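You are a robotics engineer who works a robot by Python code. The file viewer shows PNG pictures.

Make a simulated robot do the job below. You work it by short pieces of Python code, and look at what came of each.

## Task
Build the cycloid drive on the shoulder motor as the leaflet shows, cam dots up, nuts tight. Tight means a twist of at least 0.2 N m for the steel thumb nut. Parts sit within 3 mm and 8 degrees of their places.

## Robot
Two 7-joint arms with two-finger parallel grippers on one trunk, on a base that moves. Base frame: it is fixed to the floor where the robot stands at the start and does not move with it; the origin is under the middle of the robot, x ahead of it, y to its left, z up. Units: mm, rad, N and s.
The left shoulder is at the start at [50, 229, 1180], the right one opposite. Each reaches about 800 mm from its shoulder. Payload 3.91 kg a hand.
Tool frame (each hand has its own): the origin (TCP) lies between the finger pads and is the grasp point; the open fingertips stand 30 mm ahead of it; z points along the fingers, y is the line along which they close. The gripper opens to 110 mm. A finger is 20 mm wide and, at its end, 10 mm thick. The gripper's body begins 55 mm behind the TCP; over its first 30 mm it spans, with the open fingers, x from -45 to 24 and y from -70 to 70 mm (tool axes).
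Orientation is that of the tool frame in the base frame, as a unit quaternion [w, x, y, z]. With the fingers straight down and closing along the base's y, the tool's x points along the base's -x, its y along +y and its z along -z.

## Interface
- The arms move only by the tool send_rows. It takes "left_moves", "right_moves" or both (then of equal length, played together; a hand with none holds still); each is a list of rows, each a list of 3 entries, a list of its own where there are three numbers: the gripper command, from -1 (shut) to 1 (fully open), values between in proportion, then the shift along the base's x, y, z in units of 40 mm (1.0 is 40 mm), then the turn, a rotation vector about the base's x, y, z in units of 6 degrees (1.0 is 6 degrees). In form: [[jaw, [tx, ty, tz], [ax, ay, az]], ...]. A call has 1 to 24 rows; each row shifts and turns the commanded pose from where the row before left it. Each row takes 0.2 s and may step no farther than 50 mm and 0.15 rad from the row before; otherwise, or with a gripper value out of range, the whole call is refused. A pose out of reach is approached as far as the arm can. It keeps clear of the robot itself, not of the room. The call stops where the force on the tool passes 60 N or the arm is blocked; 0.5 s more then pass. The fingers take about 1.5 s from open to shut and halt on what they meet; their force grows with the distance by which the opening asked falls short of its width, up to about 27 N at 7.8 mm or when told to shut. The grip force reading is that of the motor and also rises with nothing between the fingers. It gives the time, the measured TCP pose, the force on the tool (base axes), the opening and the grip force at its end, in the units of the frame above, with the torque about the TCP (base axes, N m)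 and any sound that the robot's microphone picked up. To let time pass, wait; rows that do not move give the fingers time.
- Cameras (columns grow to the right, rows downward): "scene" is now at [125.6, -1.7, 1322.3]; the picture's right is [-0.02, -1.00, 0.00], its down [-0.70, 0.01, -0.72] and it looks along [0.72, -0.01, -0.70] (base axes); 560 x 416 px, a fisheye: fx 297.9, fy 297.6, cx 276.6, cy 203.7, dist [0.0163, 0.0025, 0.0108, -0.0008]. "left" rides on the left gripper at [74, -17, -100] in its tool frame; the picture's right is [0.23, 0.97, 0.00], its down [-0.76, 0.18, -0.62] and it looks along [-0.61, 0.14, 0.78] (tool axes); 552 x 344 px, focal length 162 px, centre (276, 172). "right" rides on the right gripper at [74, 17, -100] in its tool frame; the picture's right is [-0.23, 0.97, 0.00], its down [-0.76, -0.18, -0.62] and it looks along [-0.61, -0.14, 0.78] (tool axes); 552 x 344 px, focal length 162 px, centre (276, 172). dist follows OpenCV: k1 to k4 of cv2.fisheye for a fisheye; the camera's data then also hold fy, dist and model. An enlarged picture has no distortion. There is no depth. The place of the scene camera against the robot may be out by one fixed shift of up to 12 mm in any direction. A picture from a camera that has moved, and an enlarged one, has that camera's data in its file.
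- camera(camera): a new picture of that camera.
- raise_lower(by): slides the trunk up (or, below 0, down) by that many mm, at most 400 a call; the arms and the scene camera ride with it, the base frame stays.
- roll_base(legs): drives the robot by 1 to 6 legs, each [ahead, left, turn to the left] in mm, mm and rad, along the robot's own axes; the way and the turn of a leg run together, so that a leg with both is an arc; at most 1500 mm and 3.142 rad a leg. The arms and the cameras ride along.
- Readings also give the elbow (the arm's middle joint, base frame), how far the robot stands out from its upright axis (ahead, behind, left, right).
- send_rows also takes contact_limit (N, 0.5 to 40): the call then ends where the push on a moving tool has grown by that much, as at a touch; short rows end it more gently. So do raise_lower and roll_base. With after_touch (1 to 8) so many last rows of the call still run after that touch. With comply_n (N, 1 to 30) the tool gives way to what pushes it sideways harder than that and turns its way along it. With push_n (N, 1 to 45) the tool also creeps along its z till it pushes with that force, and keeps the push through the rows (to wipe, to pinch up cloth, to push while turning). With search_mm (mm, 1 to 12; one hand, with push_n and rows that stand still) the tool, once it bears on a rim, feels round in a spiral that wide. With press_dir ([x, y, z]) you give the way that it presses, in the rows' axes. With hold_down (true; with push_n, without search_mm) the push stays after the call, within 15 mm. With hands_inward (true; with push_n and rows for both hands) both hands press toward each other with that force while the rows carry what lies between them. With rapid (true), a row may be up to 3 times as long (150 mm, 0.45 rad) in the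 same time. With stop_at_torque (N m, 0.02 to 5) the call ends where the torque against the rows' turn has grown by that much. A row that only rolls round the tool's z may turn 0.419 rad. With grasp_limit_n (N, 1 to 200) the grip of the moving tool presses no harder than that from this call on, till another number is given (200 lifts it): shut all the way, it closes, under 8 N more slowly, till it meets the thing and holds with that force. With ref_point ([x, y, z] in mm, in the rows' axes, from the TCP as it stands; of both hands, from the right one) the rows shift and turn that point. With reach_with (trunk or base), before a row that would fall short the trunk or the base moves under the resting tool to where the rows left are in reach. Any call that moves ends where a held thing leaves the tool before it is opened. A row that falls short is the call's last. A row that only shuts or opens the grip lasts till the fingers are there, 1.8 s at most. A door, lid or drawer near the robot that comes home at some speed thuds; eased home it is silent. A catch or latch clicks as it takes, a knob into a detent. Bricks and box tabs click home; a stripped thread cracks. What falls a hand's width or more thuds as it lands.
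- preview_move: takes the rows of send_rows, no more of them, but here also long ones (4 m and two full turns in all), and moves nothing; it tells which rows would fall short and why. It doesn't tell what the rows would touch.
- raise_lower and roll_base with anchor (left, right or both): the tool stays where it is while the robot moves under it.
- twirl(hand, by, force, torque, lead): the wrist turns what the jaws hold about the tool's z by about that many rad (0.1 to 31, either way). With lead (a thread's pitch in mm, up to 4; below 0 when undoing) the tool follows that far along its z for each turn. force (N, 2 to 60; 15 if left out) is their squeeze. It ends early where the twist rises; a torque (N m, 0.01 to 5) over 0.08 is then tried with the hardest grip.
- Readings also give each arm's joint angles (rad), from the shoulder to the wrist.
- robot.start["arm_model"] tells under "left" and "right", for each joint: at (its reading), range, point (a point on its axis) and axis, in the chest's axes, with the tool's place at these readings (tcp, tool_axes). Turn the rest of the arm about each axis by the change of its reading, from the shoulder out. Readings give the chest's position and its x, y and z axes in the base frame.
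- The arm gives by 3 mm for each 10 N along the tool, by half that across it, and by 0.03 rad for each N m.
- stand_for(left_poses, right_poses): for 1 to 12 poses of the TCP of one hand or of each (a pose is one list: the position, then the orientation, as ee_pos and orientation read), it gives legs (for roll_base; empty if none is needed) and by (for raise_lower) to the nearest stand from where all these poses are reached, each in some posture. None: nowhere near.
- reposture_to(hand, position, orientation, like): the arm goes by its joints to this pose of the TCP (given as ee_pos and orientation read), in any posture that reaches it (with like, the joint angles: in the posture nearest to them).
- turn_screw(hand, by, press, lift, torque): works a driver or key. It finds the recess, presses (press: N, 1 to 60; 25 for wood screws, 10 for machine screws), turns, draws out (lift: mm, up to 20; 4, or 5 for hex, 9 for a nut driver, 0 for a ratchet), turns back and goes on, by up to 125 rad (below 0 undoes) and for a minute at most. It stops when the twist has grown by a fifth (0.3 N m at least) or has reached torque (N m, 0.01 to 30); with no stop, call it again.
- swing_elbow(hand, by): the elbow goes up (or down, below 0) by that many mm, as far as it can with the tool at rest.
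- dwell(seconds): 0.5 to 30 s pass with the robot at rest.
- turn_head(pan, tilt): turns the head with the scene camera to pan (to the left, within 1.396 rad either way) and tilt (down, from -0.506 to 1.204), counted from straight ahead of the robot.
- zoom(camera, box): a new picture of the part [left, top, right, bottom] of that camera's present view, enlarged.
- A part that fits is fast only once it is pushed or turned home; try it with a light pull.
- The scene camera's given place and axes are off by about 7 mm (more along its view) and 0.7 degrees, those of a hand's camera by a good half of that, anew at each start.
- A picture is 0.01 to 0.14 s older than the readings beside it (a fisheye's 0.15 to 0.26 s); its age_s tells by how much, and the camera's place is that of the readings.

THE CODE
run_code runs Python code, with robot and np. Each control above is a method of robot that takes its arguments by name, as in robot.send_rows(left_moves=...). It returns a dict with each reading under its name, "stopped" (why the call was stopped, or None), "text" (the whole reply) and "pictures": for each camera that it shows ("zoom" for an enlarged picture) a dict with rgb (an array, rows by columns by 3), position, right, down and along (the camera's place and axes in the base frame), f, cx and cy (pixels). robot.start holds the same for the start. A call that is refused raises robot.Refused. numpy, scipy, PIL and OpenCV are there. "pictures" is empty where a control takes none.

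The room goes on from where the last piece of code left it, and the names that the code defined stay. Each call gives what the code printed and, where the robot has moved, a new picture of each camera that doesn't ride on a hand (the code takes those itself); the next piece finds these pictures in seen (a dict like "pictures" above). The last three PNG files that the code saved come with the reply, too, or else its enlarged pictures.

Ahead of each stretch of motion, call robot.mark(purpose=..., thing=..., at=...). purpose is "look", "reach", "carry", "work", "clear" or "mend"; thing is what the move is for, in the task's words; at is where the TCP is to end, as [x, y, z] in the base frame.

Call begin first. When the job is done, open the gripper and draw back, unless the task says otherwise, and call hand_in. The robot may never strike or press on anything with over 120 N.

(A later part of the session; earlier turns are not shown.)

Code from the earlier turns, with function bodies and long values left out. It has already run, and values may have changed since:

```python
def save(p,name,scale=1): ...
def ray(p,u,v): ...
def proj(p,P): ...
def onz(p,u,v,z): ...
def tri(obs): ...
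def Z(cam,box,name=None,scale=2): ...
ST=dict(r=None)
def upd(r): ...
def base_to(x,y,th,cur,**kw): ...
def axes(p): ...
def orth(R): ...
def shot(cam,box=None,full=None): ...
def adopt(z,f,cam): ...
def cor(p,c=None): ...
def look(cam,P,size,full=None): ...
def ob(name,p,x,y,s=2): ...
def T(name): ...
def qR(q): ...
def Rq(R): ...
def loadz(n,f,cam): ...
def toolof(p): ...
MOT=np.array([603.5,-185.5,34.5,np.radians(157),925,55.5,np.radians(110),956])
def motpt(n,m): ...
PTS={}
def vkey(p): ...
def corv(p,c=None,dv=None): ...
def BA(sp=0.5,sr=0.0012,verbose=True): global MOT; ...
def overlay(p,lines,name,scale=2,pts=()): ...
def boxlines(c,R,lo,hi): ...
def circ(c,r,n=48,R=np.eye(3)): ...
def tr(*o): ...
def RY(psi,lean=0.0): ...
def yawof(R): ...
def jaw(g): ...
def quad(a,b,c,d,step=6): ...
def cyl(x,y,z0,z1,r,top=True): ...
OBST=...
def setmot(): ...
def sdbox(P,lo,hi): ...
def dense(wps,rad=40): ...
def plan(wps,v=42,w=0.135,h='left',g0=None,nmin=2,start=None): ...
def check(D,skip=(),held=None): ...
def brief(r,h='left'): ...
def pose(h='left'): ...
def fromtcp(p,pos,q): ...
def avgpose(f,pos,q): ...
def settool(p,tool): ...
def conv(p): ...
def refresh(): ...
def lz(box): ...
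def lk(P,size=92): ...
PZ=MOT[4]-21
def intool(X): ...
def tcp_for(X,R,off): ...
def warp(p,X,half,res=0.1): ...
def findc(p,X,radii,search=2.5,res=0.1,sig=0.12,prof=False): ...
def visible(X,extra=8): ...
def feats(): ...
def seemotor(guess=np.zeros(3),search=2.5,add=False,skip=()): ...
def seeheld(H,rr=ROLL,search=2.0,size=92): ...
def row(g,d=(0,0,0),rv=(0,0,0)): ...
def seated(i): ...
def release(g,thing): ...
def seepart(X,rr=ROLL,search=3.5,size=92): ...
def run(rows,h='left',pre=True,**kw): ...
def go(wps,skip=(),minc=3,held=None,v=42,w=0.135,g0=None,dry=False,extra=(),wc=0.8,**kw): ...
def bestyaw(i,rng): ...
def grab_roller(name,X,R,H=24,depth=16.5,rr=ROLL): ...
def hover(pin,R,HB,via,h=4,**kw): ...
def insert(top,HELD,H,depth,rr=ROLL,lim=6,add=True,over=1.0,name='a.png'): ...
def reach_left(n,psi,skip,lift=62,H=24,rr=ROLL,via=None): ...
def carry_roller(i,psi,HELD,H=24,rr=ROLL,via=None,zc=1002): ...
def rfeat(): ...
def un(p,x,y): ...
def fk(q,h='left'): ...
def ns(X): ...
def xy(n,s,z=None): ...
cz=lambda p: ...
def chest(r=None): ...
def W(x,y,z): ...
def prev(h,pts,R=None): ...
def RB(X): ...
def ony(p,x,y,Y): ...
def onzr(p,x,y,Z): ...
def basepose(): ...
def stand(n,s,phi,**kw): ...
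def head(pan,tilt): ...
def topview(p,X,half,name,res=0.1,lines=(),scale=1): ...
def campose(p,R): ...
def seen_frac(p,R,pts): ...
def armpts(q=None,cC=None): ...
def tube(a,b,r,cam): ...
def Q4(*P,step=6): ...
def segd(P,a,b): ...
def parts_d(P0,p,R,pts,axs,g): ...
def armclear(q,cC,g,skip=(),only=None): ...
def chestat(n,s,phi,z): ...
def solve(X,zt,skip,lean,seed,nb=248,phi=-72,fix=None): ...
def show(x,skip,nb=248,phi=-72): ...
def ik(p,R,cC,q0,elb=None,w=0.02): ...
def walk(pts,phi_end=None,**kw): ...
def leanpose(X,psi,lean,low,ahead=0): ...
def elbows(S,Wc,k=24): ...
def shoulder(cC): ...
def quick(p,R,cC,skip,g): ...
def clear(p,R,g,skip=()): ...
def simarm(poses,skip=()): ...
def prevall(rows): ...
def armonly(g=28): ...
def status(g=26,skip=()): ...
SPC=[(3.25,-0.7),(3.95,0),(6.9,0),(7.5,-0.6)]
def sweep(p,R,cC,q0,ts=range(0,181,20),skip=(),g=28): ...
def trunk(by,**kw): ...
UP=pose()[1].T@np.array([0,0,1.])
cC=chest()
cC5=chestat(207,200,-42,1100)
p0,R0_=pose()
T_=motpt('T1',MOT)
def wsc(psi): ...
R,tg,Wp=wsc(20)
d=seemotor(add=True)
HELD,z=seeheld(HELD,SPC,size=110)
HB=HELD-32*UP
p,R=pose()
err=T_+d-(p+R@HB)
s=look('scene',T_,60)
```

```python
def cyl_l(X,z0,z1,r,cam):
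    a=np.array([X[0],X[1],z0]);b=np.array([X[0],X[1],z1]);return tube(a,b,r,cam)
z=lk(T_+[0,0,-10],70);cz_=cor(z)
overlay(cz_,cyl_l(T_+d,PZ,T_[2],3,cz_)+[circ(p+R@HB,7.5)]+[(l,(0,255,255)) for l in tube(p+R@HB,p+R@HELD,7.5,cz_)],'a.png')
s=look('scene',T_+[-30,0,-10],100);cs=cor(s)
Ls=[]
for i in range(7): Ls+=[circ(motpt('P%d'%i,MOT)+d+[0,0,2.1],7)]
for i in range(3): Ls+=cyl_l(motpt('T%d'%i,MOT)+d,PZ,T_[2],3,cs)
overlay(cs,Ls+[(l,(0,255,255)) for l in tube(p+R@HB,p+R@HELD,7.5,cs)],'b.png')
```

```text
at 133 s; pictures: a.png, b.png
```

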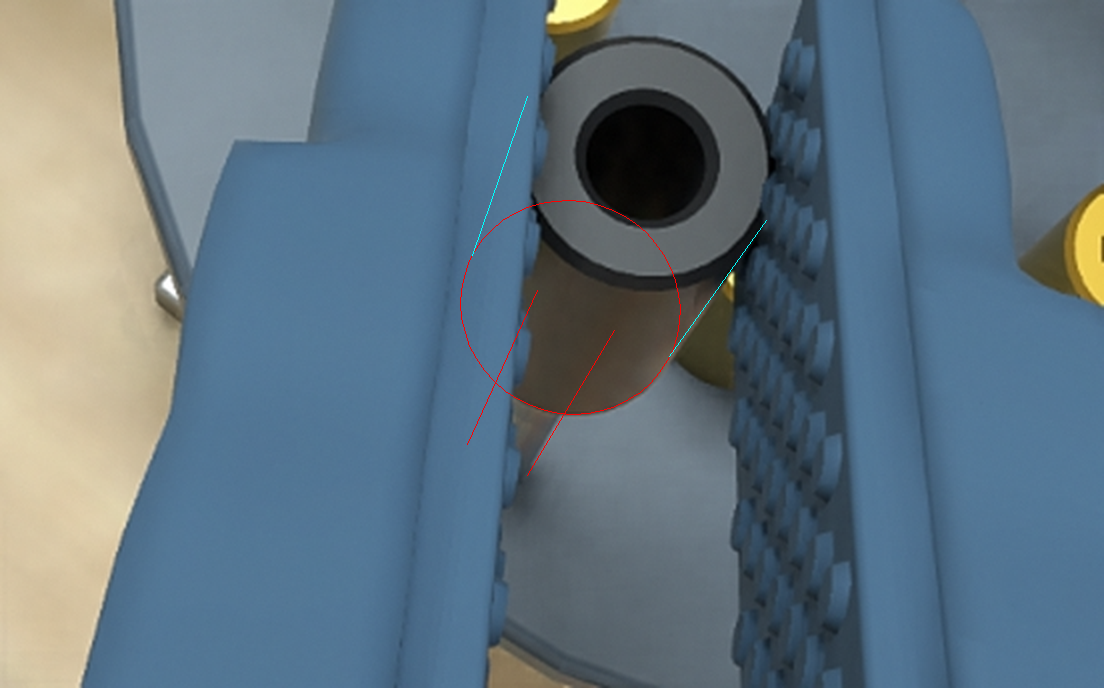

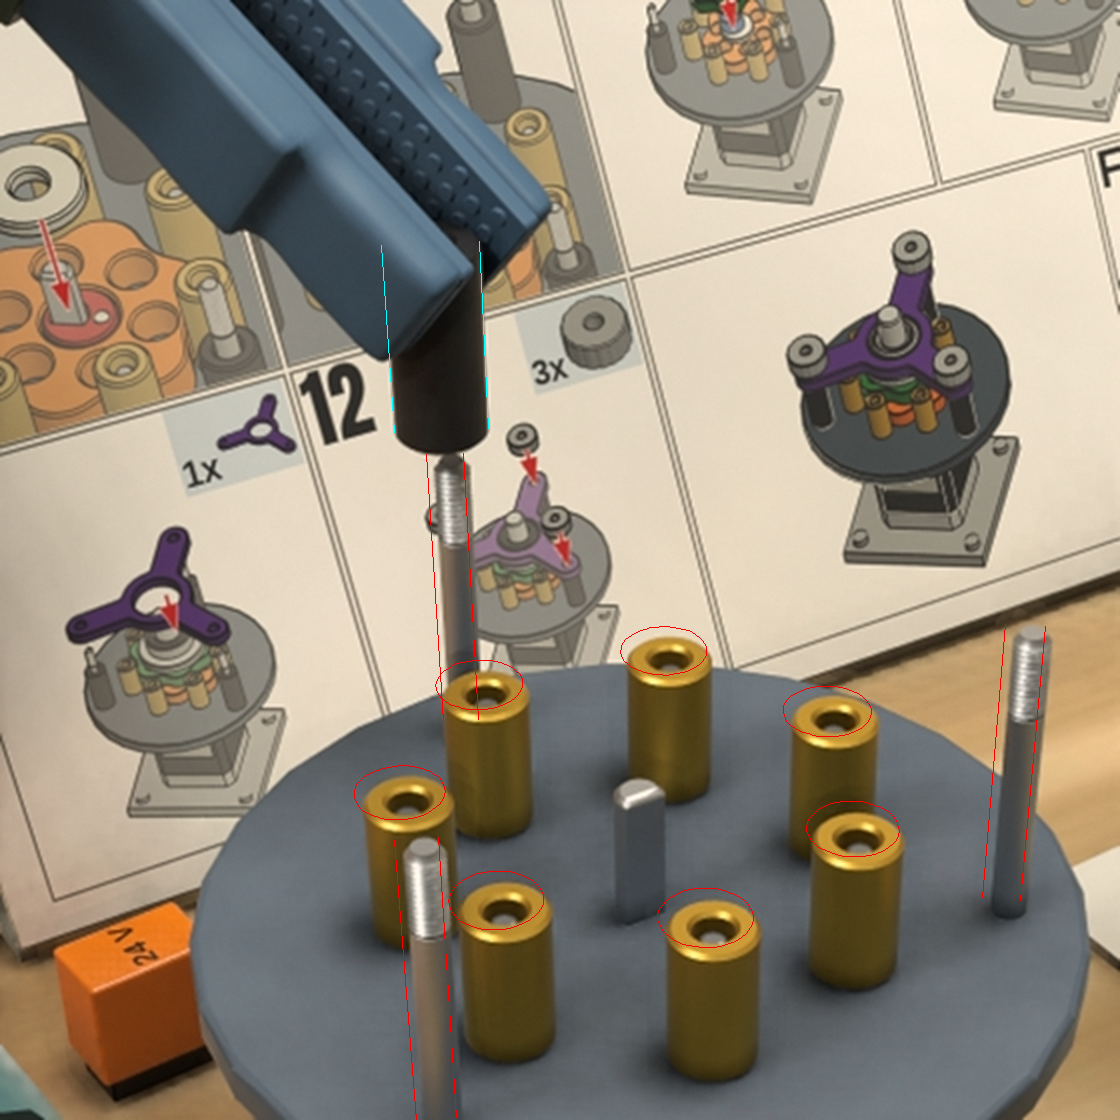

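```python
r=run([row(-1,[-1.1,-0.55,-0.8])]+[row(-1,[0,0,-4])]*3,contact_limit=5)
s=look('scene',T_,60);save(s,'a.png',2)
if not r['stopped']:
    p,R=pose();todo=(p+R@HB)[2]-(PZ+d[2]);print('to go',todo,'F',r['left_wrist_force'])
    n=int(np.ceil(todo/5));r=run([row(-1,[0,0,-(todo+1)/n])]*n,contact_limit=6)
    p,R=pose();print('left',(p+R@HB)[2]-(PZ+d[2]))
    s=look('scene',T_-[0,0,25],60);save(s,'b.png',2)
```

```text
t 134.5 pos [684.1, -194.1, 981.1] yaw 19.8 tilt [-42.52 -15.19] F [-0.1, 0.0, -0.5] Tq [-0.03, 0.01, 0.0] gap 13.5 grip 26.9 q [1.517, 1.93, -1.414, 1.707, 2.489, -1.464, 1.787] | left joints allow a turn about the tool's z of: [5.061, -1.396] | stops so far: 1
   cam-tool [ 684.76 -193.35  981.42] yaw 19.92 tilt [-42.44 -15.32] move err [ 0.85 -0.73  0.25]
   cmd-meas [-1.06  0.56 -0.04]
to go 41.93102071362853 F [-0.1, 0.0, -0.5]
t 135.7 pos [683.0, -193.6, 973.7] yaw 20.1 tilt [-42.37 -15.47] F [-0.3, 1.1, -0.2] Tq [0.0, -0.04, 0.01] gap 13.5 grip 27.3 q [1.508, 1.932, -1.428, 1.71, 2.491, -1.45, 1.772] STOP stopped in row 3 (left hand): the force on the tool changed by as much as was asked; the commanded pose now lies on the row's line, as far along as the tool got | left joints allow a turn about the tool's z of: [5.061, -1.571] | stops so far: 1 | stopped in row 3 (left hand): the force on the tool changed by as much as was asked; the commanded pose now lies on the row's line, as far along as the tool got
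   cam-tool [ 683.52 -193.25  974.74] yaw 20.06 tilt [-42.38 -15.43] move err [-1.24  0.1  36.25]
   cmd-meas [0. 0. 0.]
left 35.234868967836974
at 136 s; pictures: scene, a.png, b.png
```

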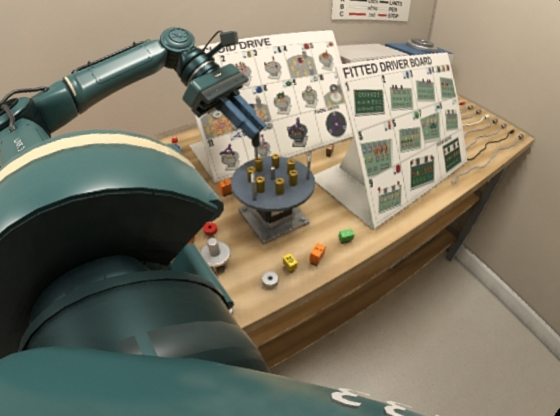

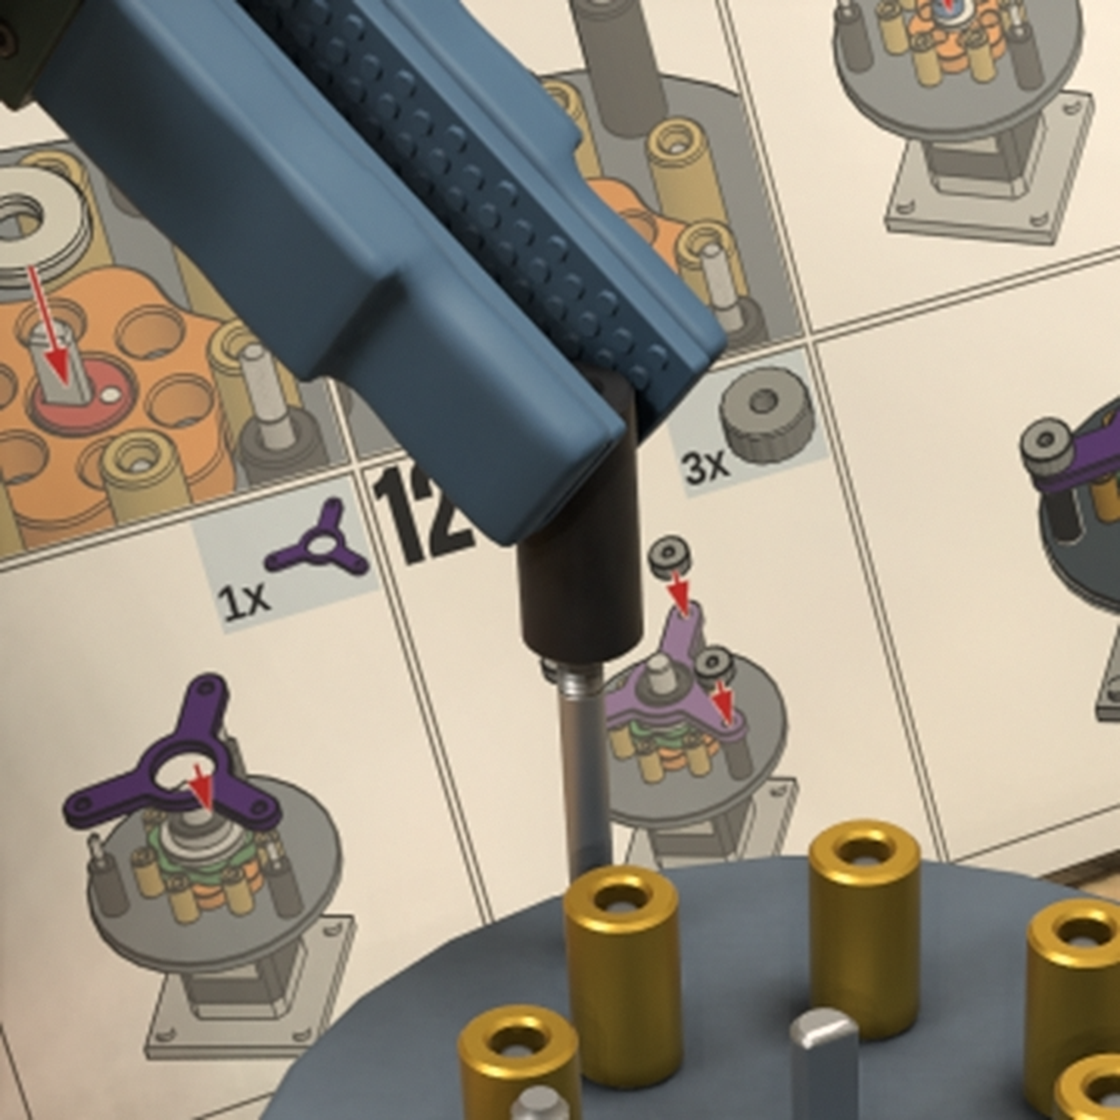

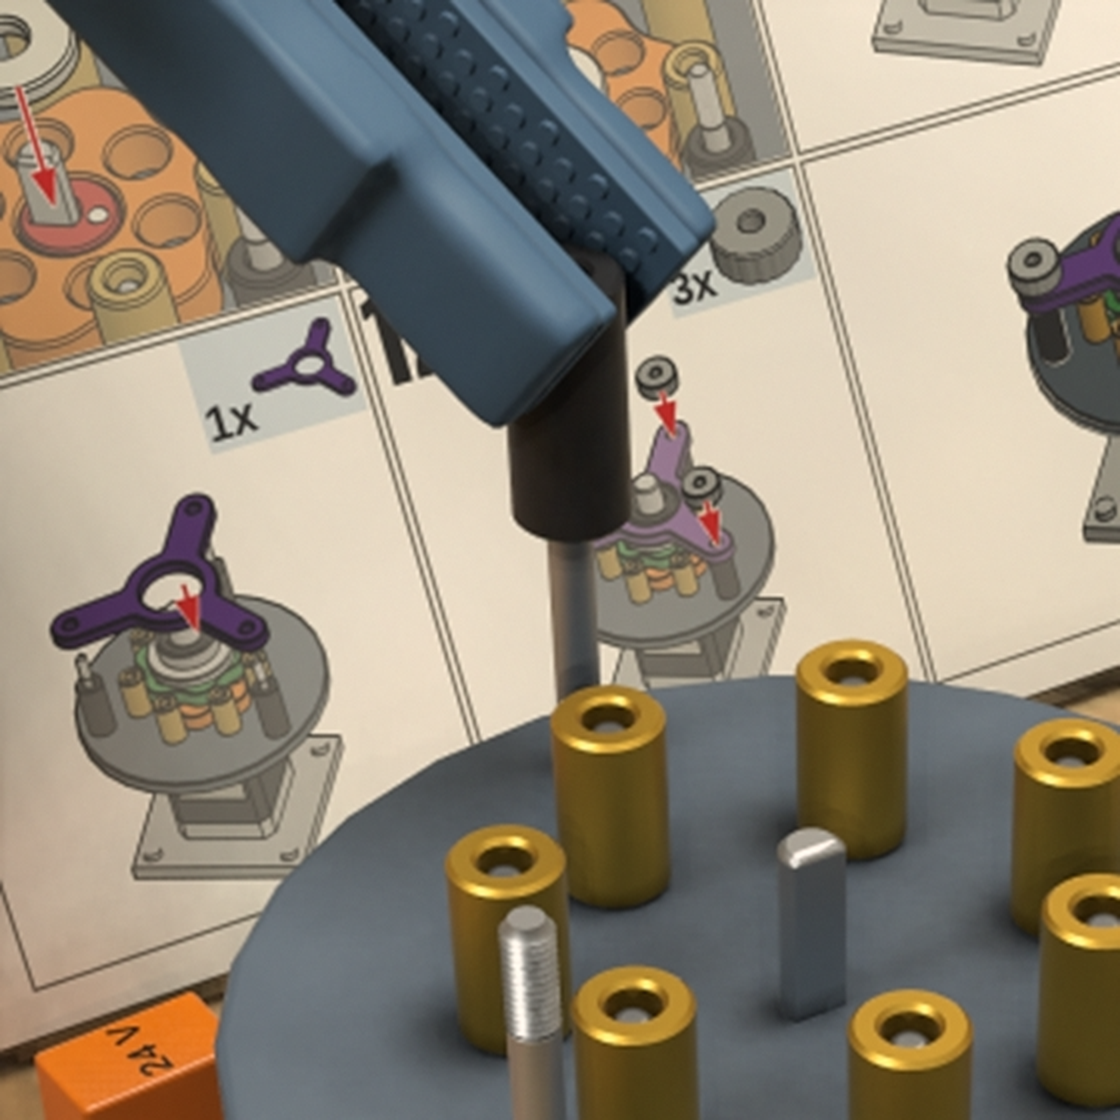

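```python
p,R=pose();todo=(p+R@HB)[2]-(PZ+d[2]);n=int(np.ceil(todo/4))
r=run([row(-1,[0,0,-(todo+1)/n])]*n,contact_limit=10)
p,R=pose();print('left',(p+R@HB)[2]-(PZ+d[2]))
s=look('scene',T_-[0,0,25],60);save(s,'b.png',2)
```

```text
t 137.9 pos [683.5, -192.9, 938.9] yaw 20.0 tilt [-42.39 -15.37] F [1.5, 1.3, 1.1] Tq [0.02, -0.02, -0.01] gap 13.5 grip 27.0 q [1.48, 1.934, -1.524, 1.716, 2.499, -1.374, 1.676] | left joints allow a turn about the tool's z of: [4.887, -1.396] | stops so far: 1
   cam-tool [ 683.99 -193.01  939.21] yaw 20.02 tilt [-42.42 -15.37] move err [0.47 0.24 0.71]
   cmd-meas [-0.47 -0.24 -0.71]
left -0.2814446783886524
at 138 s; pictures: scene, b.png
```

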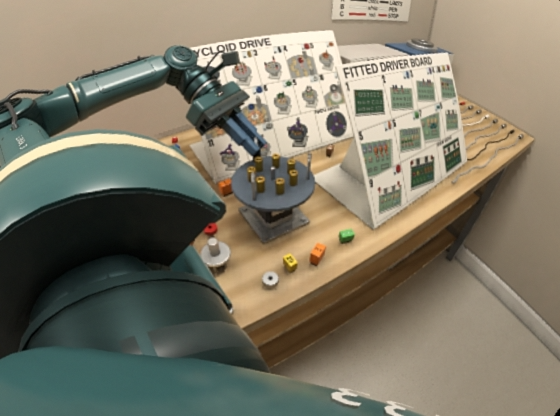

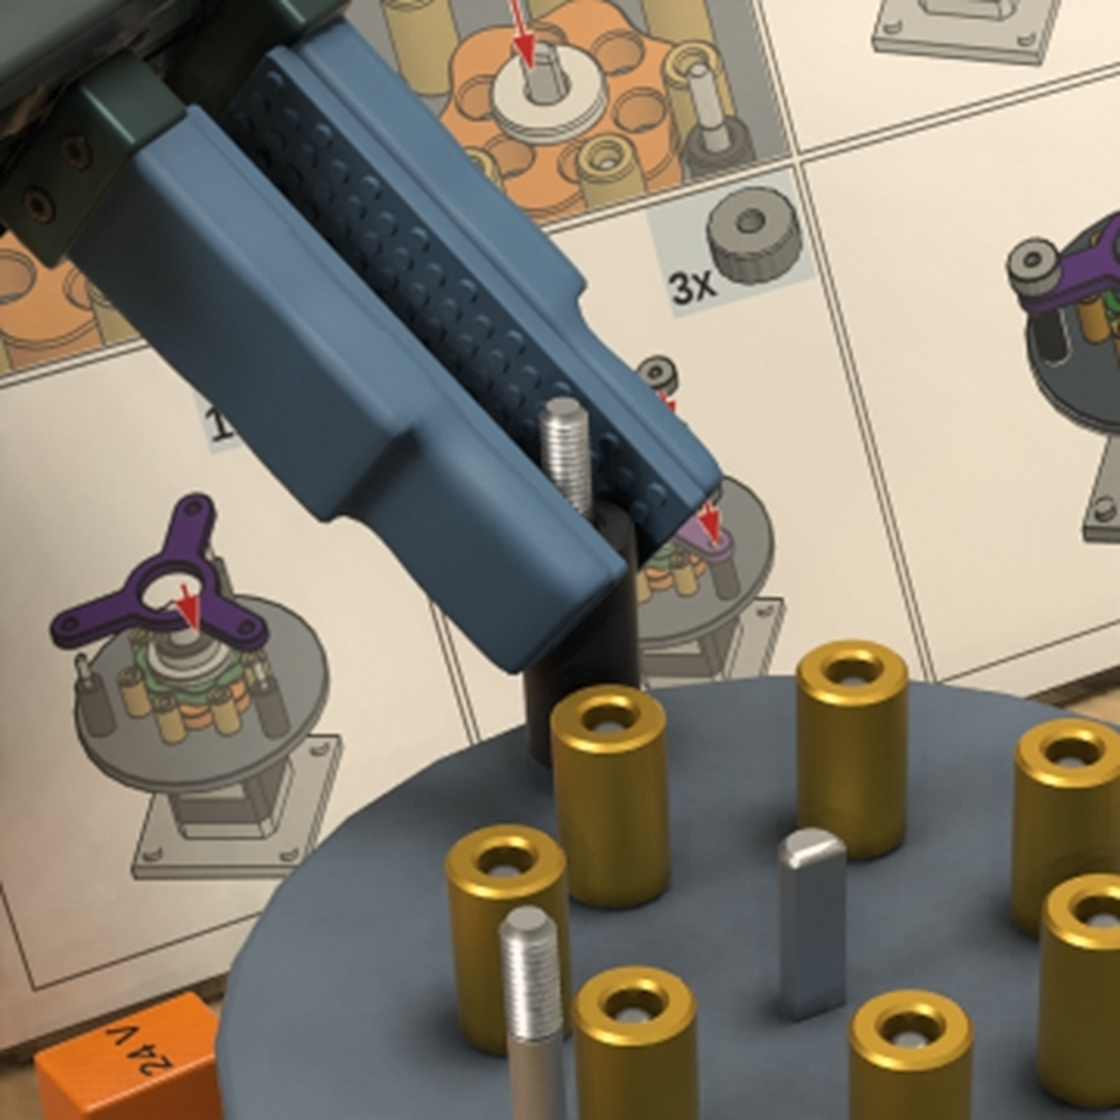

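```python
def spaced(i): T_=motpt('T%d'%i,MOT);OBST['sp%d'%i]=cyl(T_[0],T_[1],PZ,PZ+32,7.5)
release(22,'black spacer');spaced(1)
p0,R0_=pose();X=PTS['SB']
robot.mark(purpose='reach',thing='black spacer',at=[float(X[0]),float(X[1]),float(X[2]+19)])
go([(p0-R0_[:,2]*45+[0,0,10],R0_,22,20),(xy(745,95,975),RY(-30,0),28)],skip=('sp1','T1'),v=42,w=0.14)
trunk(115)
r=walk([(205,198)],-45)
head(0.35,0.85)
X,z=seepart(PTS['SB'],SPC,5) if visible(PTS['SB']) else (PTS['SB'],None)
save(ST['f'],'a.png',2);s=look('scene',[610,-188,915],80);save(s,'b.png',2)
```

```text
t 138.5 pos [681.9, -193.6, 938.3] yaw 20.0 tilt [-42.39 -15.37] F [-0.4, 0.8, -0.2] Tq [0.03, 0.0, -0.01] gap 22.4 grip 0.0 q [1.478, 1.932, -1.524, 1.717, 2.499, -1.372, 1.677] | left_mean force: [0.47, 0.91, 0.5] | left joints allow a turn about the tool's z of: [4.887, -1.396] | stops so far: 1
   cam-tool [ 683.26 -193.64  939.08] yaw 19.98 tilt [-42.4  -15.31] move err [-0.73 -0.63 -0.13]
   cmd-meas [ 0.19  0.27 -0.41]
12 rows; clear [(4.2, 'roll3', 'tip', (683.0, -193.0, 939.0)), (18.8, 'plate', 'tip', (683.0, -193.0, 939.0)), (21.7, 'roll4', 'tip', (683.0, -193.0, 939.0)), (31.2, 'roll2', 'tip', (690.0, -191.0, 946.0))]
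t 141.5 pos [750.6, -33.9, 976.8] yaw -30.0 tilt [-0.11  0.03] F [-0.6, -0.3, 0.6] Tq [-0.01, -0.04, -0.01] gap 28.5 grip 0.0 q [1.34, 2.33, -1.114, 2.122, 1.864, -1.731, 0.986] | left joints allow a turn about the tool's z of: [4.014, -2.094] | stops so far: 1
   cam-tool [750.45 -33.48 976.8 ] yaw -30.02 tilt [-0.13  0.05] move err [ 0.3  -0.07  1.47]
   cmd-meas [-0.08  0.24 -1.32]
t 143.6 pos [751.3, -33.8, 1088.7] yaw -30.1 tilt [-0.3  0.2] F [0.0, -0.1, 0.0] Tq [0.03, -0.01, 0.0] gap 28.5 grip 0.0 q [1.351, 2.328, -1.121, 2.124, 1.859, -1.735, 0.988] | stops so far: 1 chest z 1173.3 [446.0, 295.0, 576.0, 591.0]
base [209.84 201.05] phi -44.5 chest [ 207.18  198.26 1173.4 ] elbow [ 430.52  630.17 1222.9 ] tcp [ 680.92  473.84 1090.08]
t 146.1 pos [751.6, 351.2, 1089.4] yaw 10.9 tilt [-0.33 -0.15] F [-0.2, -0.5, 0.6] Tq [-0.01, 0.04, -0.01] gap 28.5 grip 0.0 q [1.351, 2.328, -1.117, 2.122, 1.861, -1.737, 0.988] | stops so far: 1
part [698.45 281.25 831.61] off [-0.58 -0.46  0.  ] score 0.54
at 148 s; pictures: scene, a.png, b.png
```

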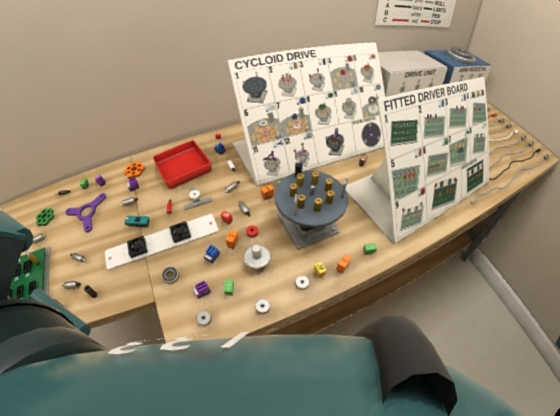

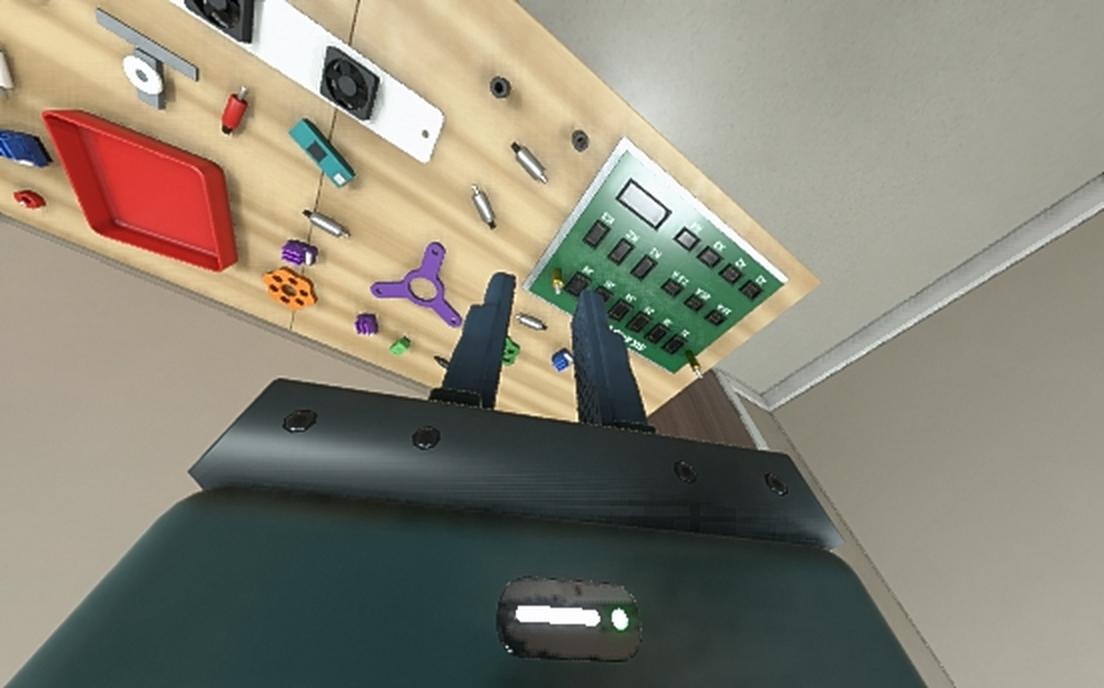

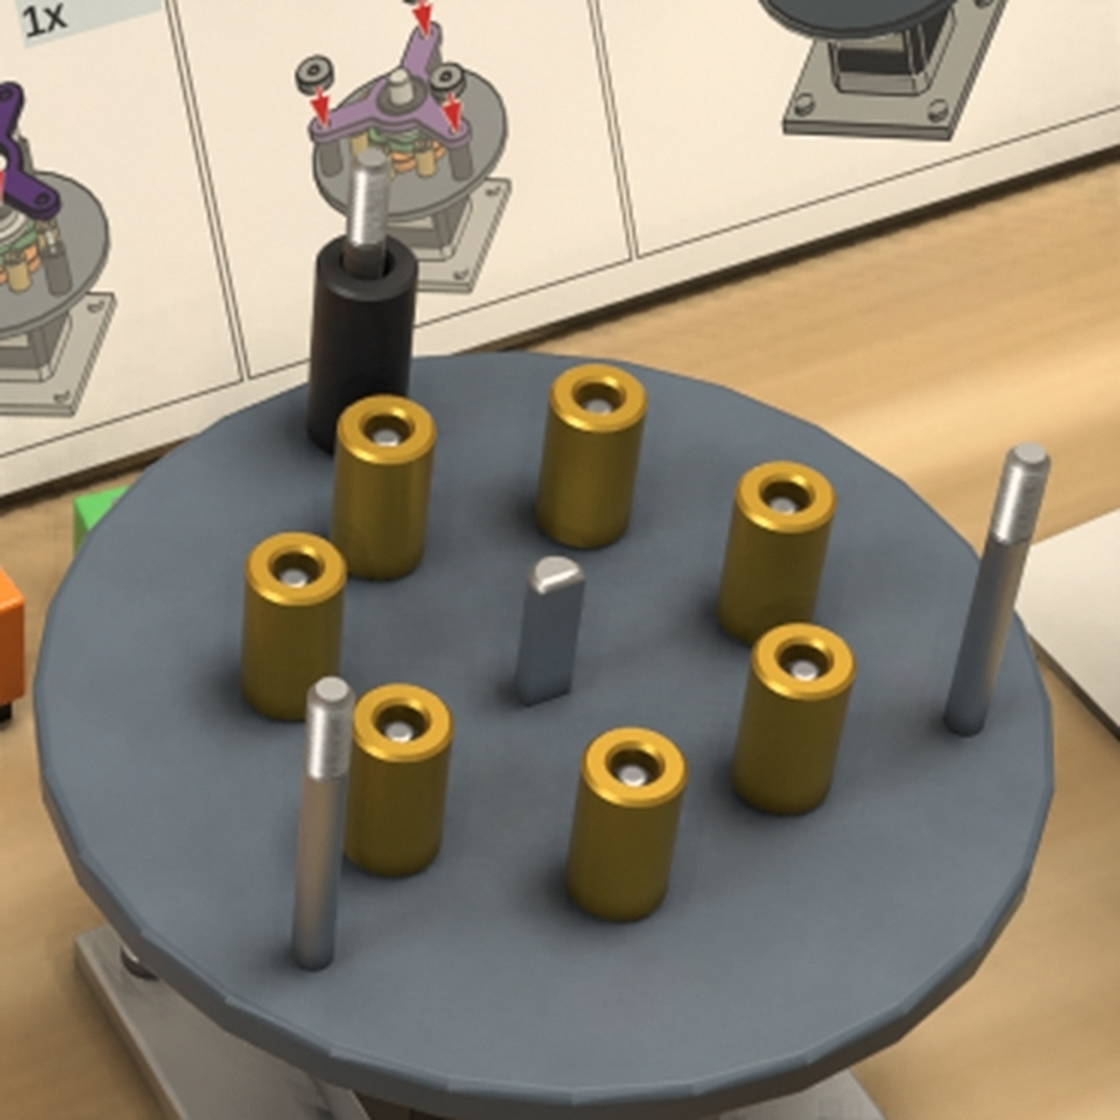

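```python
X,z=seepart(PTS['SA'],SPC,5);R=RY(-15)
go([([X[0]+8,X[1],950],R,28,40),([X[0],X[1],X[2]+42],R,28)],skip=('SA',),v=42)
X,z=seepart(X,SPC,3);overlay(cor(z),[circ(X,3.95),circ(X-[0,0,.6],7.5)],'a.png')
assert np.linalg.norm(intool(X)[:2])<3
HELD,z=grab_roller('SA',X,R,H=32,depth=19.5,rr=SPC);HB=HELD+[0,0,32];save(z,'b.png',2)
```

```text
part [705.24 364.6  831.6 ] off [-0.94 -0.38  0.  ] score 0.49
7 rows; clear [(52.6, 'SB', 'tip', (705.0, 365.0, 874.0))]
t 149.5 pos [704.6, 363.5, 874.4] yaw -15.2 tilt [-0.03 -0.23] F [-0.2, -0.2, 0.1] Tq [0.0, 0.01, -0.02] gap 28.5 grip 0.0 q [1.47, 2.391, -1.963, 2.262, 1.326, -1.168, 0.588] | left joints allow a turn about the tool's z of: [3.665, -2.443] | stops so far: 1
   cam-tool [704.31 364.18 875.23] yaw -15.10 tilt [-0.04 -0.21] move err [-0.91 -0.45  1.63]
   cmd-meas [ 0.65  0.29 -1.14]
part [704.7  363.94 831.6 ] off [-0.54 -0.66  0.  ] score 0.38
3 rows; clear [(46.8, 'SB', 'fing', (705.0, 364.0, 851.0))]
t 151.1 pos [705.2, 363.6, 849.4] yaw -15.1 tilt [0.26 0.2 ] F [0.1, -0.2, 0.2] Tq [0.01, 0.01, 0.01] gap 13.6 grip 27.1 q [1.48, 2.347, -2.056, 2.231, 1.258, -1.101, 0.627] | left joints allow a turn about the tool's z of: [3.665, -2.443] | stops so far: 1
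   cam-tool [705.85 363.88 851.25] yaw -15.06 tilt [0.24 0.22] move err [ 1.48  0.08 -0.42]
   cmd-meas [-0.58  0.15 -0.5 ]
held [-0.01  0.22 19.65] score 0.30
at 151 s; pictures: scene, a.png, b.png
```

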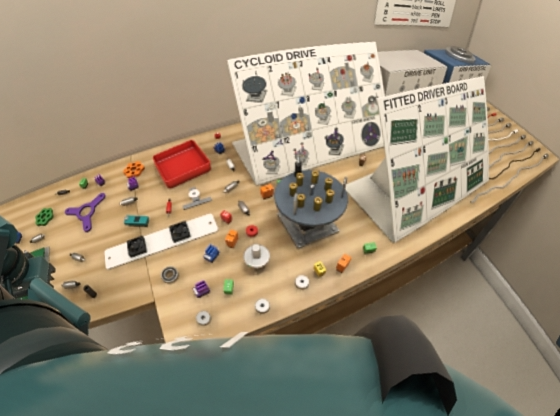

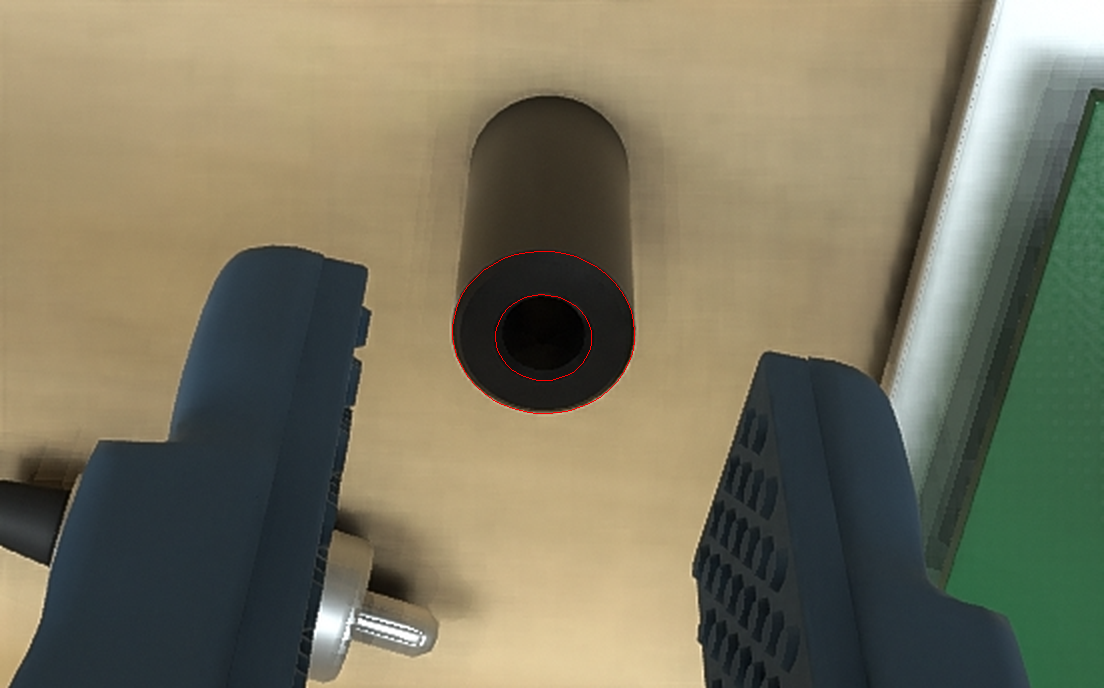

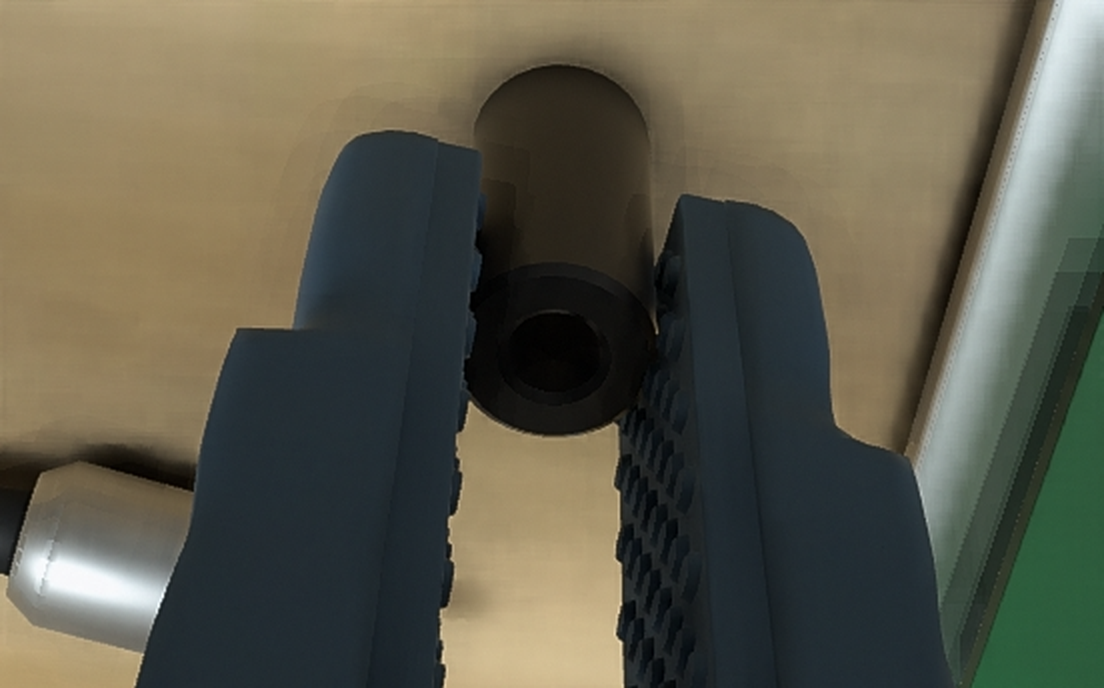

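```python
print(pose())
print(HELD,HB,ST.keys())
```

```text
(array([705.85, 363.88, 851.25]), array([[-0.97,  0.26,  0.  ],
       [ 0.26,  0.97,  0.  ],
       [-0.  ,  0.  , -1.  ]]))
[-0.01  0.22 19.65] [-0.01  0.22 51.65] dict_keys(['r', 'f', 'tool', 'held', 'md', 'cmd'])
at 151 s; pictures: none, as the robot has not moved
```

```python
print({k:(np.round(v.min(0)),np.round(v.max(0))) if isinstance(v,np.ndarray) else type(v) for k,v in OBST.items()})
```

```text
{'board': (array([ 400., -750.,  800.]), array([ 615., -309., 1065.])), 'boardfoot': (array([ 400., -750.,  804.]), array([ 651., -309.,  804.])), 'cyc': (array([ 701., -594.,  800.]), array([ 916., -157., 1065.])), 'cycfoot': (array([ 701., -601.,  804.]), array([ 956., -157.,  804.])), 'plate': (array([ 538., -260.,  886.]), array([ 682., -116.,  894.])), 'T0': (array([ 587., -136.,  894.]), array([ 593., -130.,  945.])), 'T1': (array([ 665., -201.,  894.]), array([ 671., -195.,  945.])), 'T2': (array([ 569., -237.,  894.]), array([ 575., -231.,  945.])), 'shaft': (array([ 606., -192.,  894.]), array([ 614., -185.,  918.])), 'SB': (array([693., 274., 800.]), array([707., 288., 832.])), 'N0': (array([526.,  82., 800.]), array([554., 110., 814.])), 'N1': (array([490., -19., 800.]), array([518.,   9., 814.])), 'N2': (array([ 489., -105.,  800.]), array([517., -77., 814.])), 'roll4': (array([ 627., -222.,  893.]), array([ 641., -208.,  917.])), 'roll1': (array([ 593., -160.,  893.]), array([ 607., -147.,  917.])), 'roll0': (array([ 570., -181.,  893.]), array([ 583., -167.,  917.])), 'roll3': (array([ 639., -193.,  893.]), array([ 652., -179.,  917.])), 'roll5': (array([ 597., -230.,  893.]), array([ 611., -217.,  917.])), 'wall': (array([ 973., -696.,  800.]), array([1197.,  605., 1400.])), 'roll6': (array([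 571., -212.,  893.]), array([ 585., -199.,  917.])), 'strut': (array([ 717., -518.,  804.]), array([ 932., -238., 1010.])), 'box': (array([ 690., -915.,  800.]), array([ 937., -618., 1010.])), 'blue': (array([ 960., -355.,  800.]), array([ 978., -337.,  809.])), 'red': (array([ 997., -177.,  800.]), array([1015., -160.,  809.])), 'bdrv': (array([ 922., -152.,  800.]), array([ 956., -118.,  830.])), 'tray': (array([880., -96., 830.]), array([1006.,   40.,  830.])), 'roll2': (array([ 624., -166.,  893.]), array([ 637., -152.,  917.])), 'post': (array([875., 461., 800.]), array([891., 477., 875.])), 'sp1': (array([ 660., -205.,  893.]), array([ 675., -191.,  925.]))}
at 151 s; pictures: none, as the robot has not moved
```

```python
cC=chest();S=shoulder(cC);print('shoulder',S)
T2=motpt('T2',MOT);print(T2,MOT)
p,R0=pose()
for yw in(-60,-75,-90,-110,-130):
    R=RY(yw);tg=tcp_for(T2+[0,0,4],R,HB);lo=tg-[0,0,55.5]
    print(yw,tg,clear(tg,R,14,('T2',)),clear(lo,R,22,('T2',)),np.linalg.norm(tg-R[:,2]*190-S))
```

```text
shoulder [ 452.45  253.36 1172.1 ]
[ 572.05 -233.45  944.39] [ 609.64 -188.13   35.9     2.75  913.99   58.88    1.93  944.39]
-60 [ 571.85 -233.55 1000.03] [(49.5, 'board', 'body'), (53.5, 'roll6', 'tip'), (54.0, 'roll5', 'tip')] [(4.1, 'roll6', 'tip'), (4.5, 'roll5', 'tip'), (21.0, 'plate', 'tip')] 501.6627436371347
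-75 [ 571.83 -233.5  1000.03] [(51.4, 'board', 'body'), (54.0, 'roll6', 'tip'), (54.1, 'roll5', 'tip')] [(5.3, 'roll5', 'tip'), (8.5, 'roll6', 'tip'), (21.0, 'plate', 'tip')] 501.6062772475611
-90 [ 571.83 -233.44 1000.03] [(45.9, 'board', 'body'), (53.9, 'roll5', 'tip'), (54.4, 'roll6', 'tip')] [(3.9, 'roll5', 'tip'), (11.7, 'roll6', 'tip'), (21.0, 'plate', 'tip')] 501.55000057898894
-110 [ 571.84 -233.37 1000.03] [(37.1, 'board', 'body'), (53.7, 'roll5', 'tip'), (54.6, 'roll6', 'tip')] [(4.8, 'roll5', 'tip'), (12.9, 'roll6', 'tip'), (21.0, 'plate', 'tip')] 501.4818554846112
-130 [ 571.88 -233.3  1000.03] [(37.5, 'board', 'body'), (53.9, 'roll6', 'tip'), (54.4, 'roll5', 'tip')] [(8.4, 'roll6', 'tip'), (10.9, 'roll5', 'tip'), (21.0, 'plate', 'tip')] 501.4290590265658
at 151 s; pictures: none, as the robot has not moved
```

```python
R=RY(-75);tg=tcp_for(T2+[0,0,4],R,HB)
via=[(p+[0,0,45],R0,0,30),([712,200,1000],RY(-32),0,80),([665,-20,1025],RY(-55),0,80)]
go(via+[(tg+[0,0,22],R,0,14),(tg,R,0)],held=14,v=38,dry=True)
robot.mark(purpose='carry',thing='spacer',at=[float(x) for x in tg-[0,0,55]])
hover(T2,R,HB,via)
d=seemotor();H2,z=seeheld(HELD,SPC);p,R=pose();print('err',T2+d-(p+R@(H2+[0,0,32])))
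save(ST['f'],'a.png') if False else None
overlay(cor(ST['f']),[circ(p+R@H2,3.95),circ(p+R@(H2+[0,0,32]),7.5)],'a.png',pts=[T2+d])
overlay(cor(z),[circ(p+R@H2,3.95),circ(p+R@(H2+[0,0,32]),7.5)],'b.png',pts=[T2+d])
```

```text
21 rows; clear [(25.7, 'T2', 'tip', (572.0, -233.0, 1000.0)), (49.0, 'T0', 'tip', (616.0, -133.0, 1023.0)), (51.4, 'board', 'body', (572.0, -233.0, 1000.0)), (53.8, 'SB', 'fing', (705.0, 364.0, 851.0))]
every row is in reach
21 rows; clear [(25.7, 'T2', 'tip', (572.0, -233.0, 1000.0)), (49.0, 'T0', 'tip', (616.0, -133.0, 1023.0)), (51.4, 'board', 'body', (572.0, -233.0, 1000.0)), (53.8, 'SB', 'fing', (705.0, 364.0, 851.0))]
t 155.8 pos [570.1, -233.1, 999.7] yaw -74.9 tilt [-0.02  0.16] F [-0.2, 0.1, -0.1] Tq [0.01, -0.01, 0.02] gap 13.5 grip 27.1 q [1.557, 0.272, -1.501, 1.347, 1.545, -1.634, 0.714] | left joints allow a turn about the tool's z of: [3.665, -2.269] | stops so far: 1
   cam-tool [ 570.   -232.99 1000.18] yaw -74.86 tilt [-0.04  0.17] move err [-2.3   0.63 -0.25]
   cmd-meas [ 1.2  -0.34 -0.17]
motor offset [-1.09 -0.41  0.84] yaw 0.05 {'R0': 0.21, 'R1': 0.14, 'R2': 0.28, 'R3': 0.21, 'R4': 0.21, 'R5': 0.15, 'R6': 0.53, 'T0': 0.18, 'T1': 0.14}
held [-0.    0.12 19.65] score 0.35
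err [ 0.88 -1.05 -3.3 ]
at 156 s; pictures: scene, a.png, b.png
```

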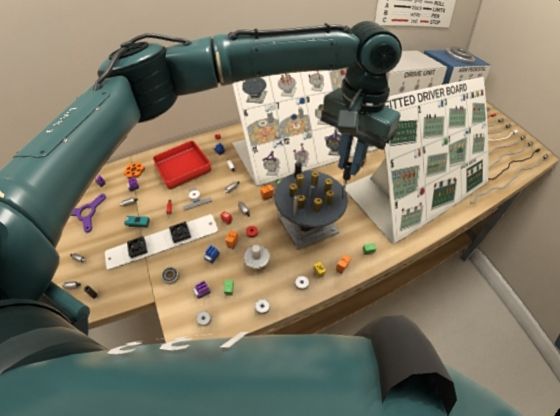

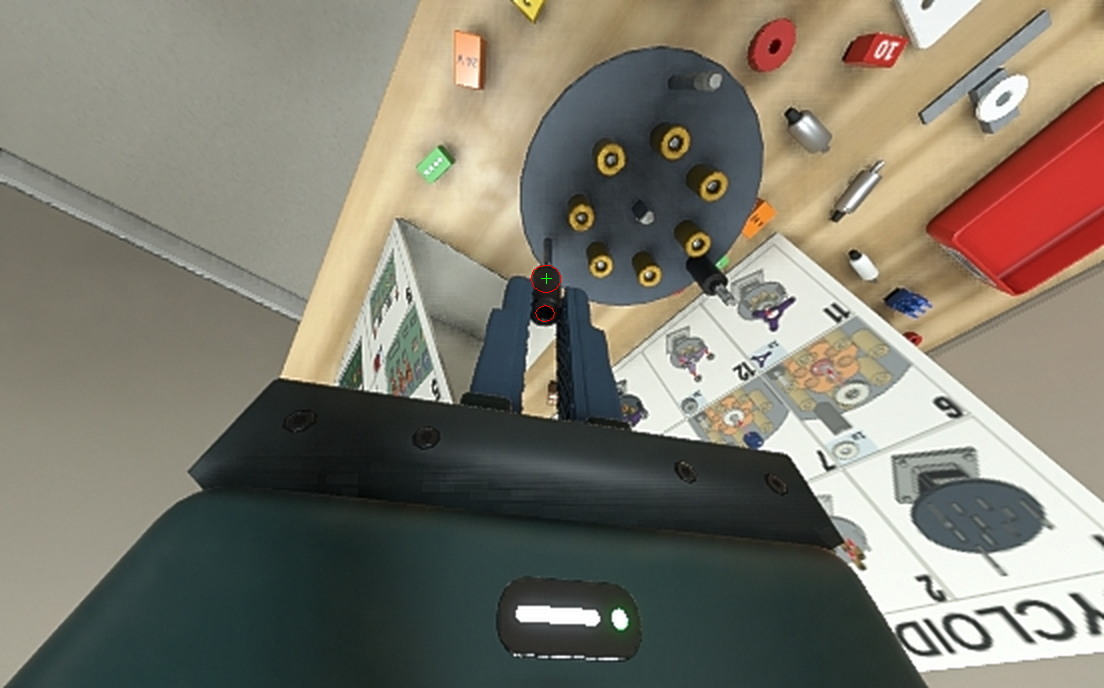

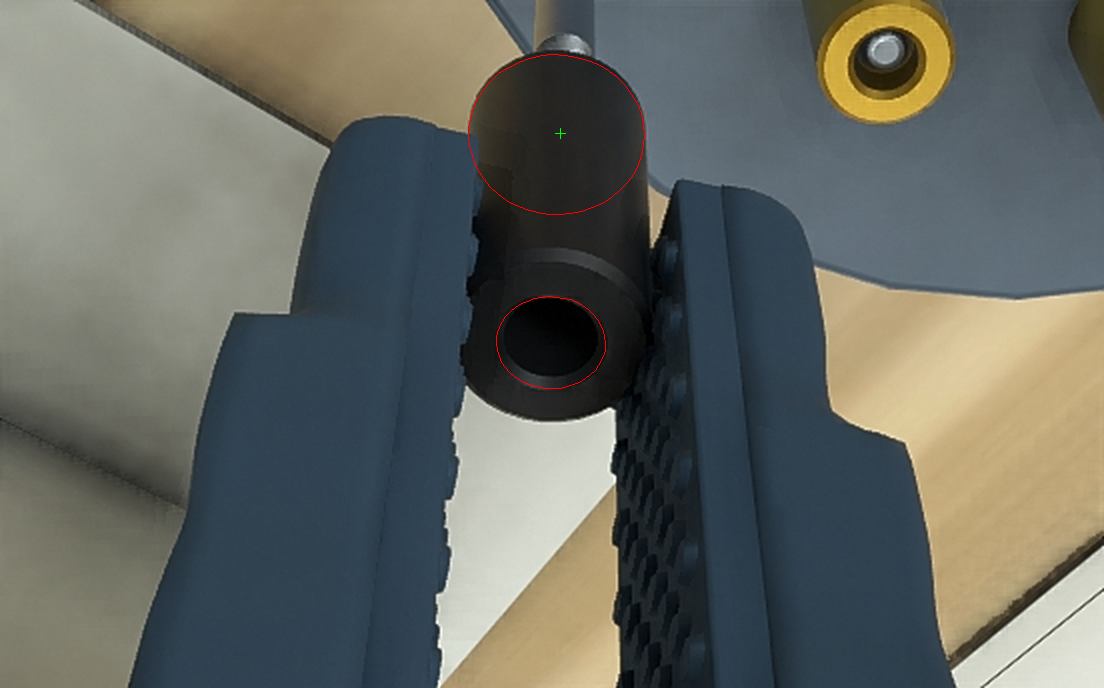

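```python
left=insert(T2,HELD,32,51.5,rr=SPC,lim=10,over=-0.5)
z=look('scene',T2-[0,0,20],70);save(z,'b.png')
```

```text
motor offset [-1.09 -0.41  0.84] yaw 0.05 {'R0': 0.21, 'R1': 0.14, 'R2': 0.28, 'R3': 0.21, 'R4': 0.21, 'R5': 0.15, 'R6': 0.53, 'T0': 0.18, 'T1': 0.14}
held [-0.01  0.15 19.65] score 0.35
err [ 0.84 -1.05 -3.3 ] applied [ 0.24 -0.89 -3.22]
t 158.5 pos [571.8, -234.1, 945.6] yaw -74.7 tilt [-0.02  0.16] F [-0.2, 0.4, -0.7] Tq [-0.04, -0.04, -0.04] gap 13.0 grip 26.5 q [1.475, 0.267, -1.559, 1.328, 1.487, -1.539, 0.703] | left joints allow a turn about the tool's z of: [3.665, -2.269] | stops so far: 1
   cam-tool [ 571.68 -234.49  946.54] yaw -74.75 tilt [-0.02  0.21] move err [ 1.44 -0.62  0.58]
   cmd-meas [-0.16  0.2  -0.53]
left to go 1.2
at 159 s; pictures: scene, a.png, b.png
```

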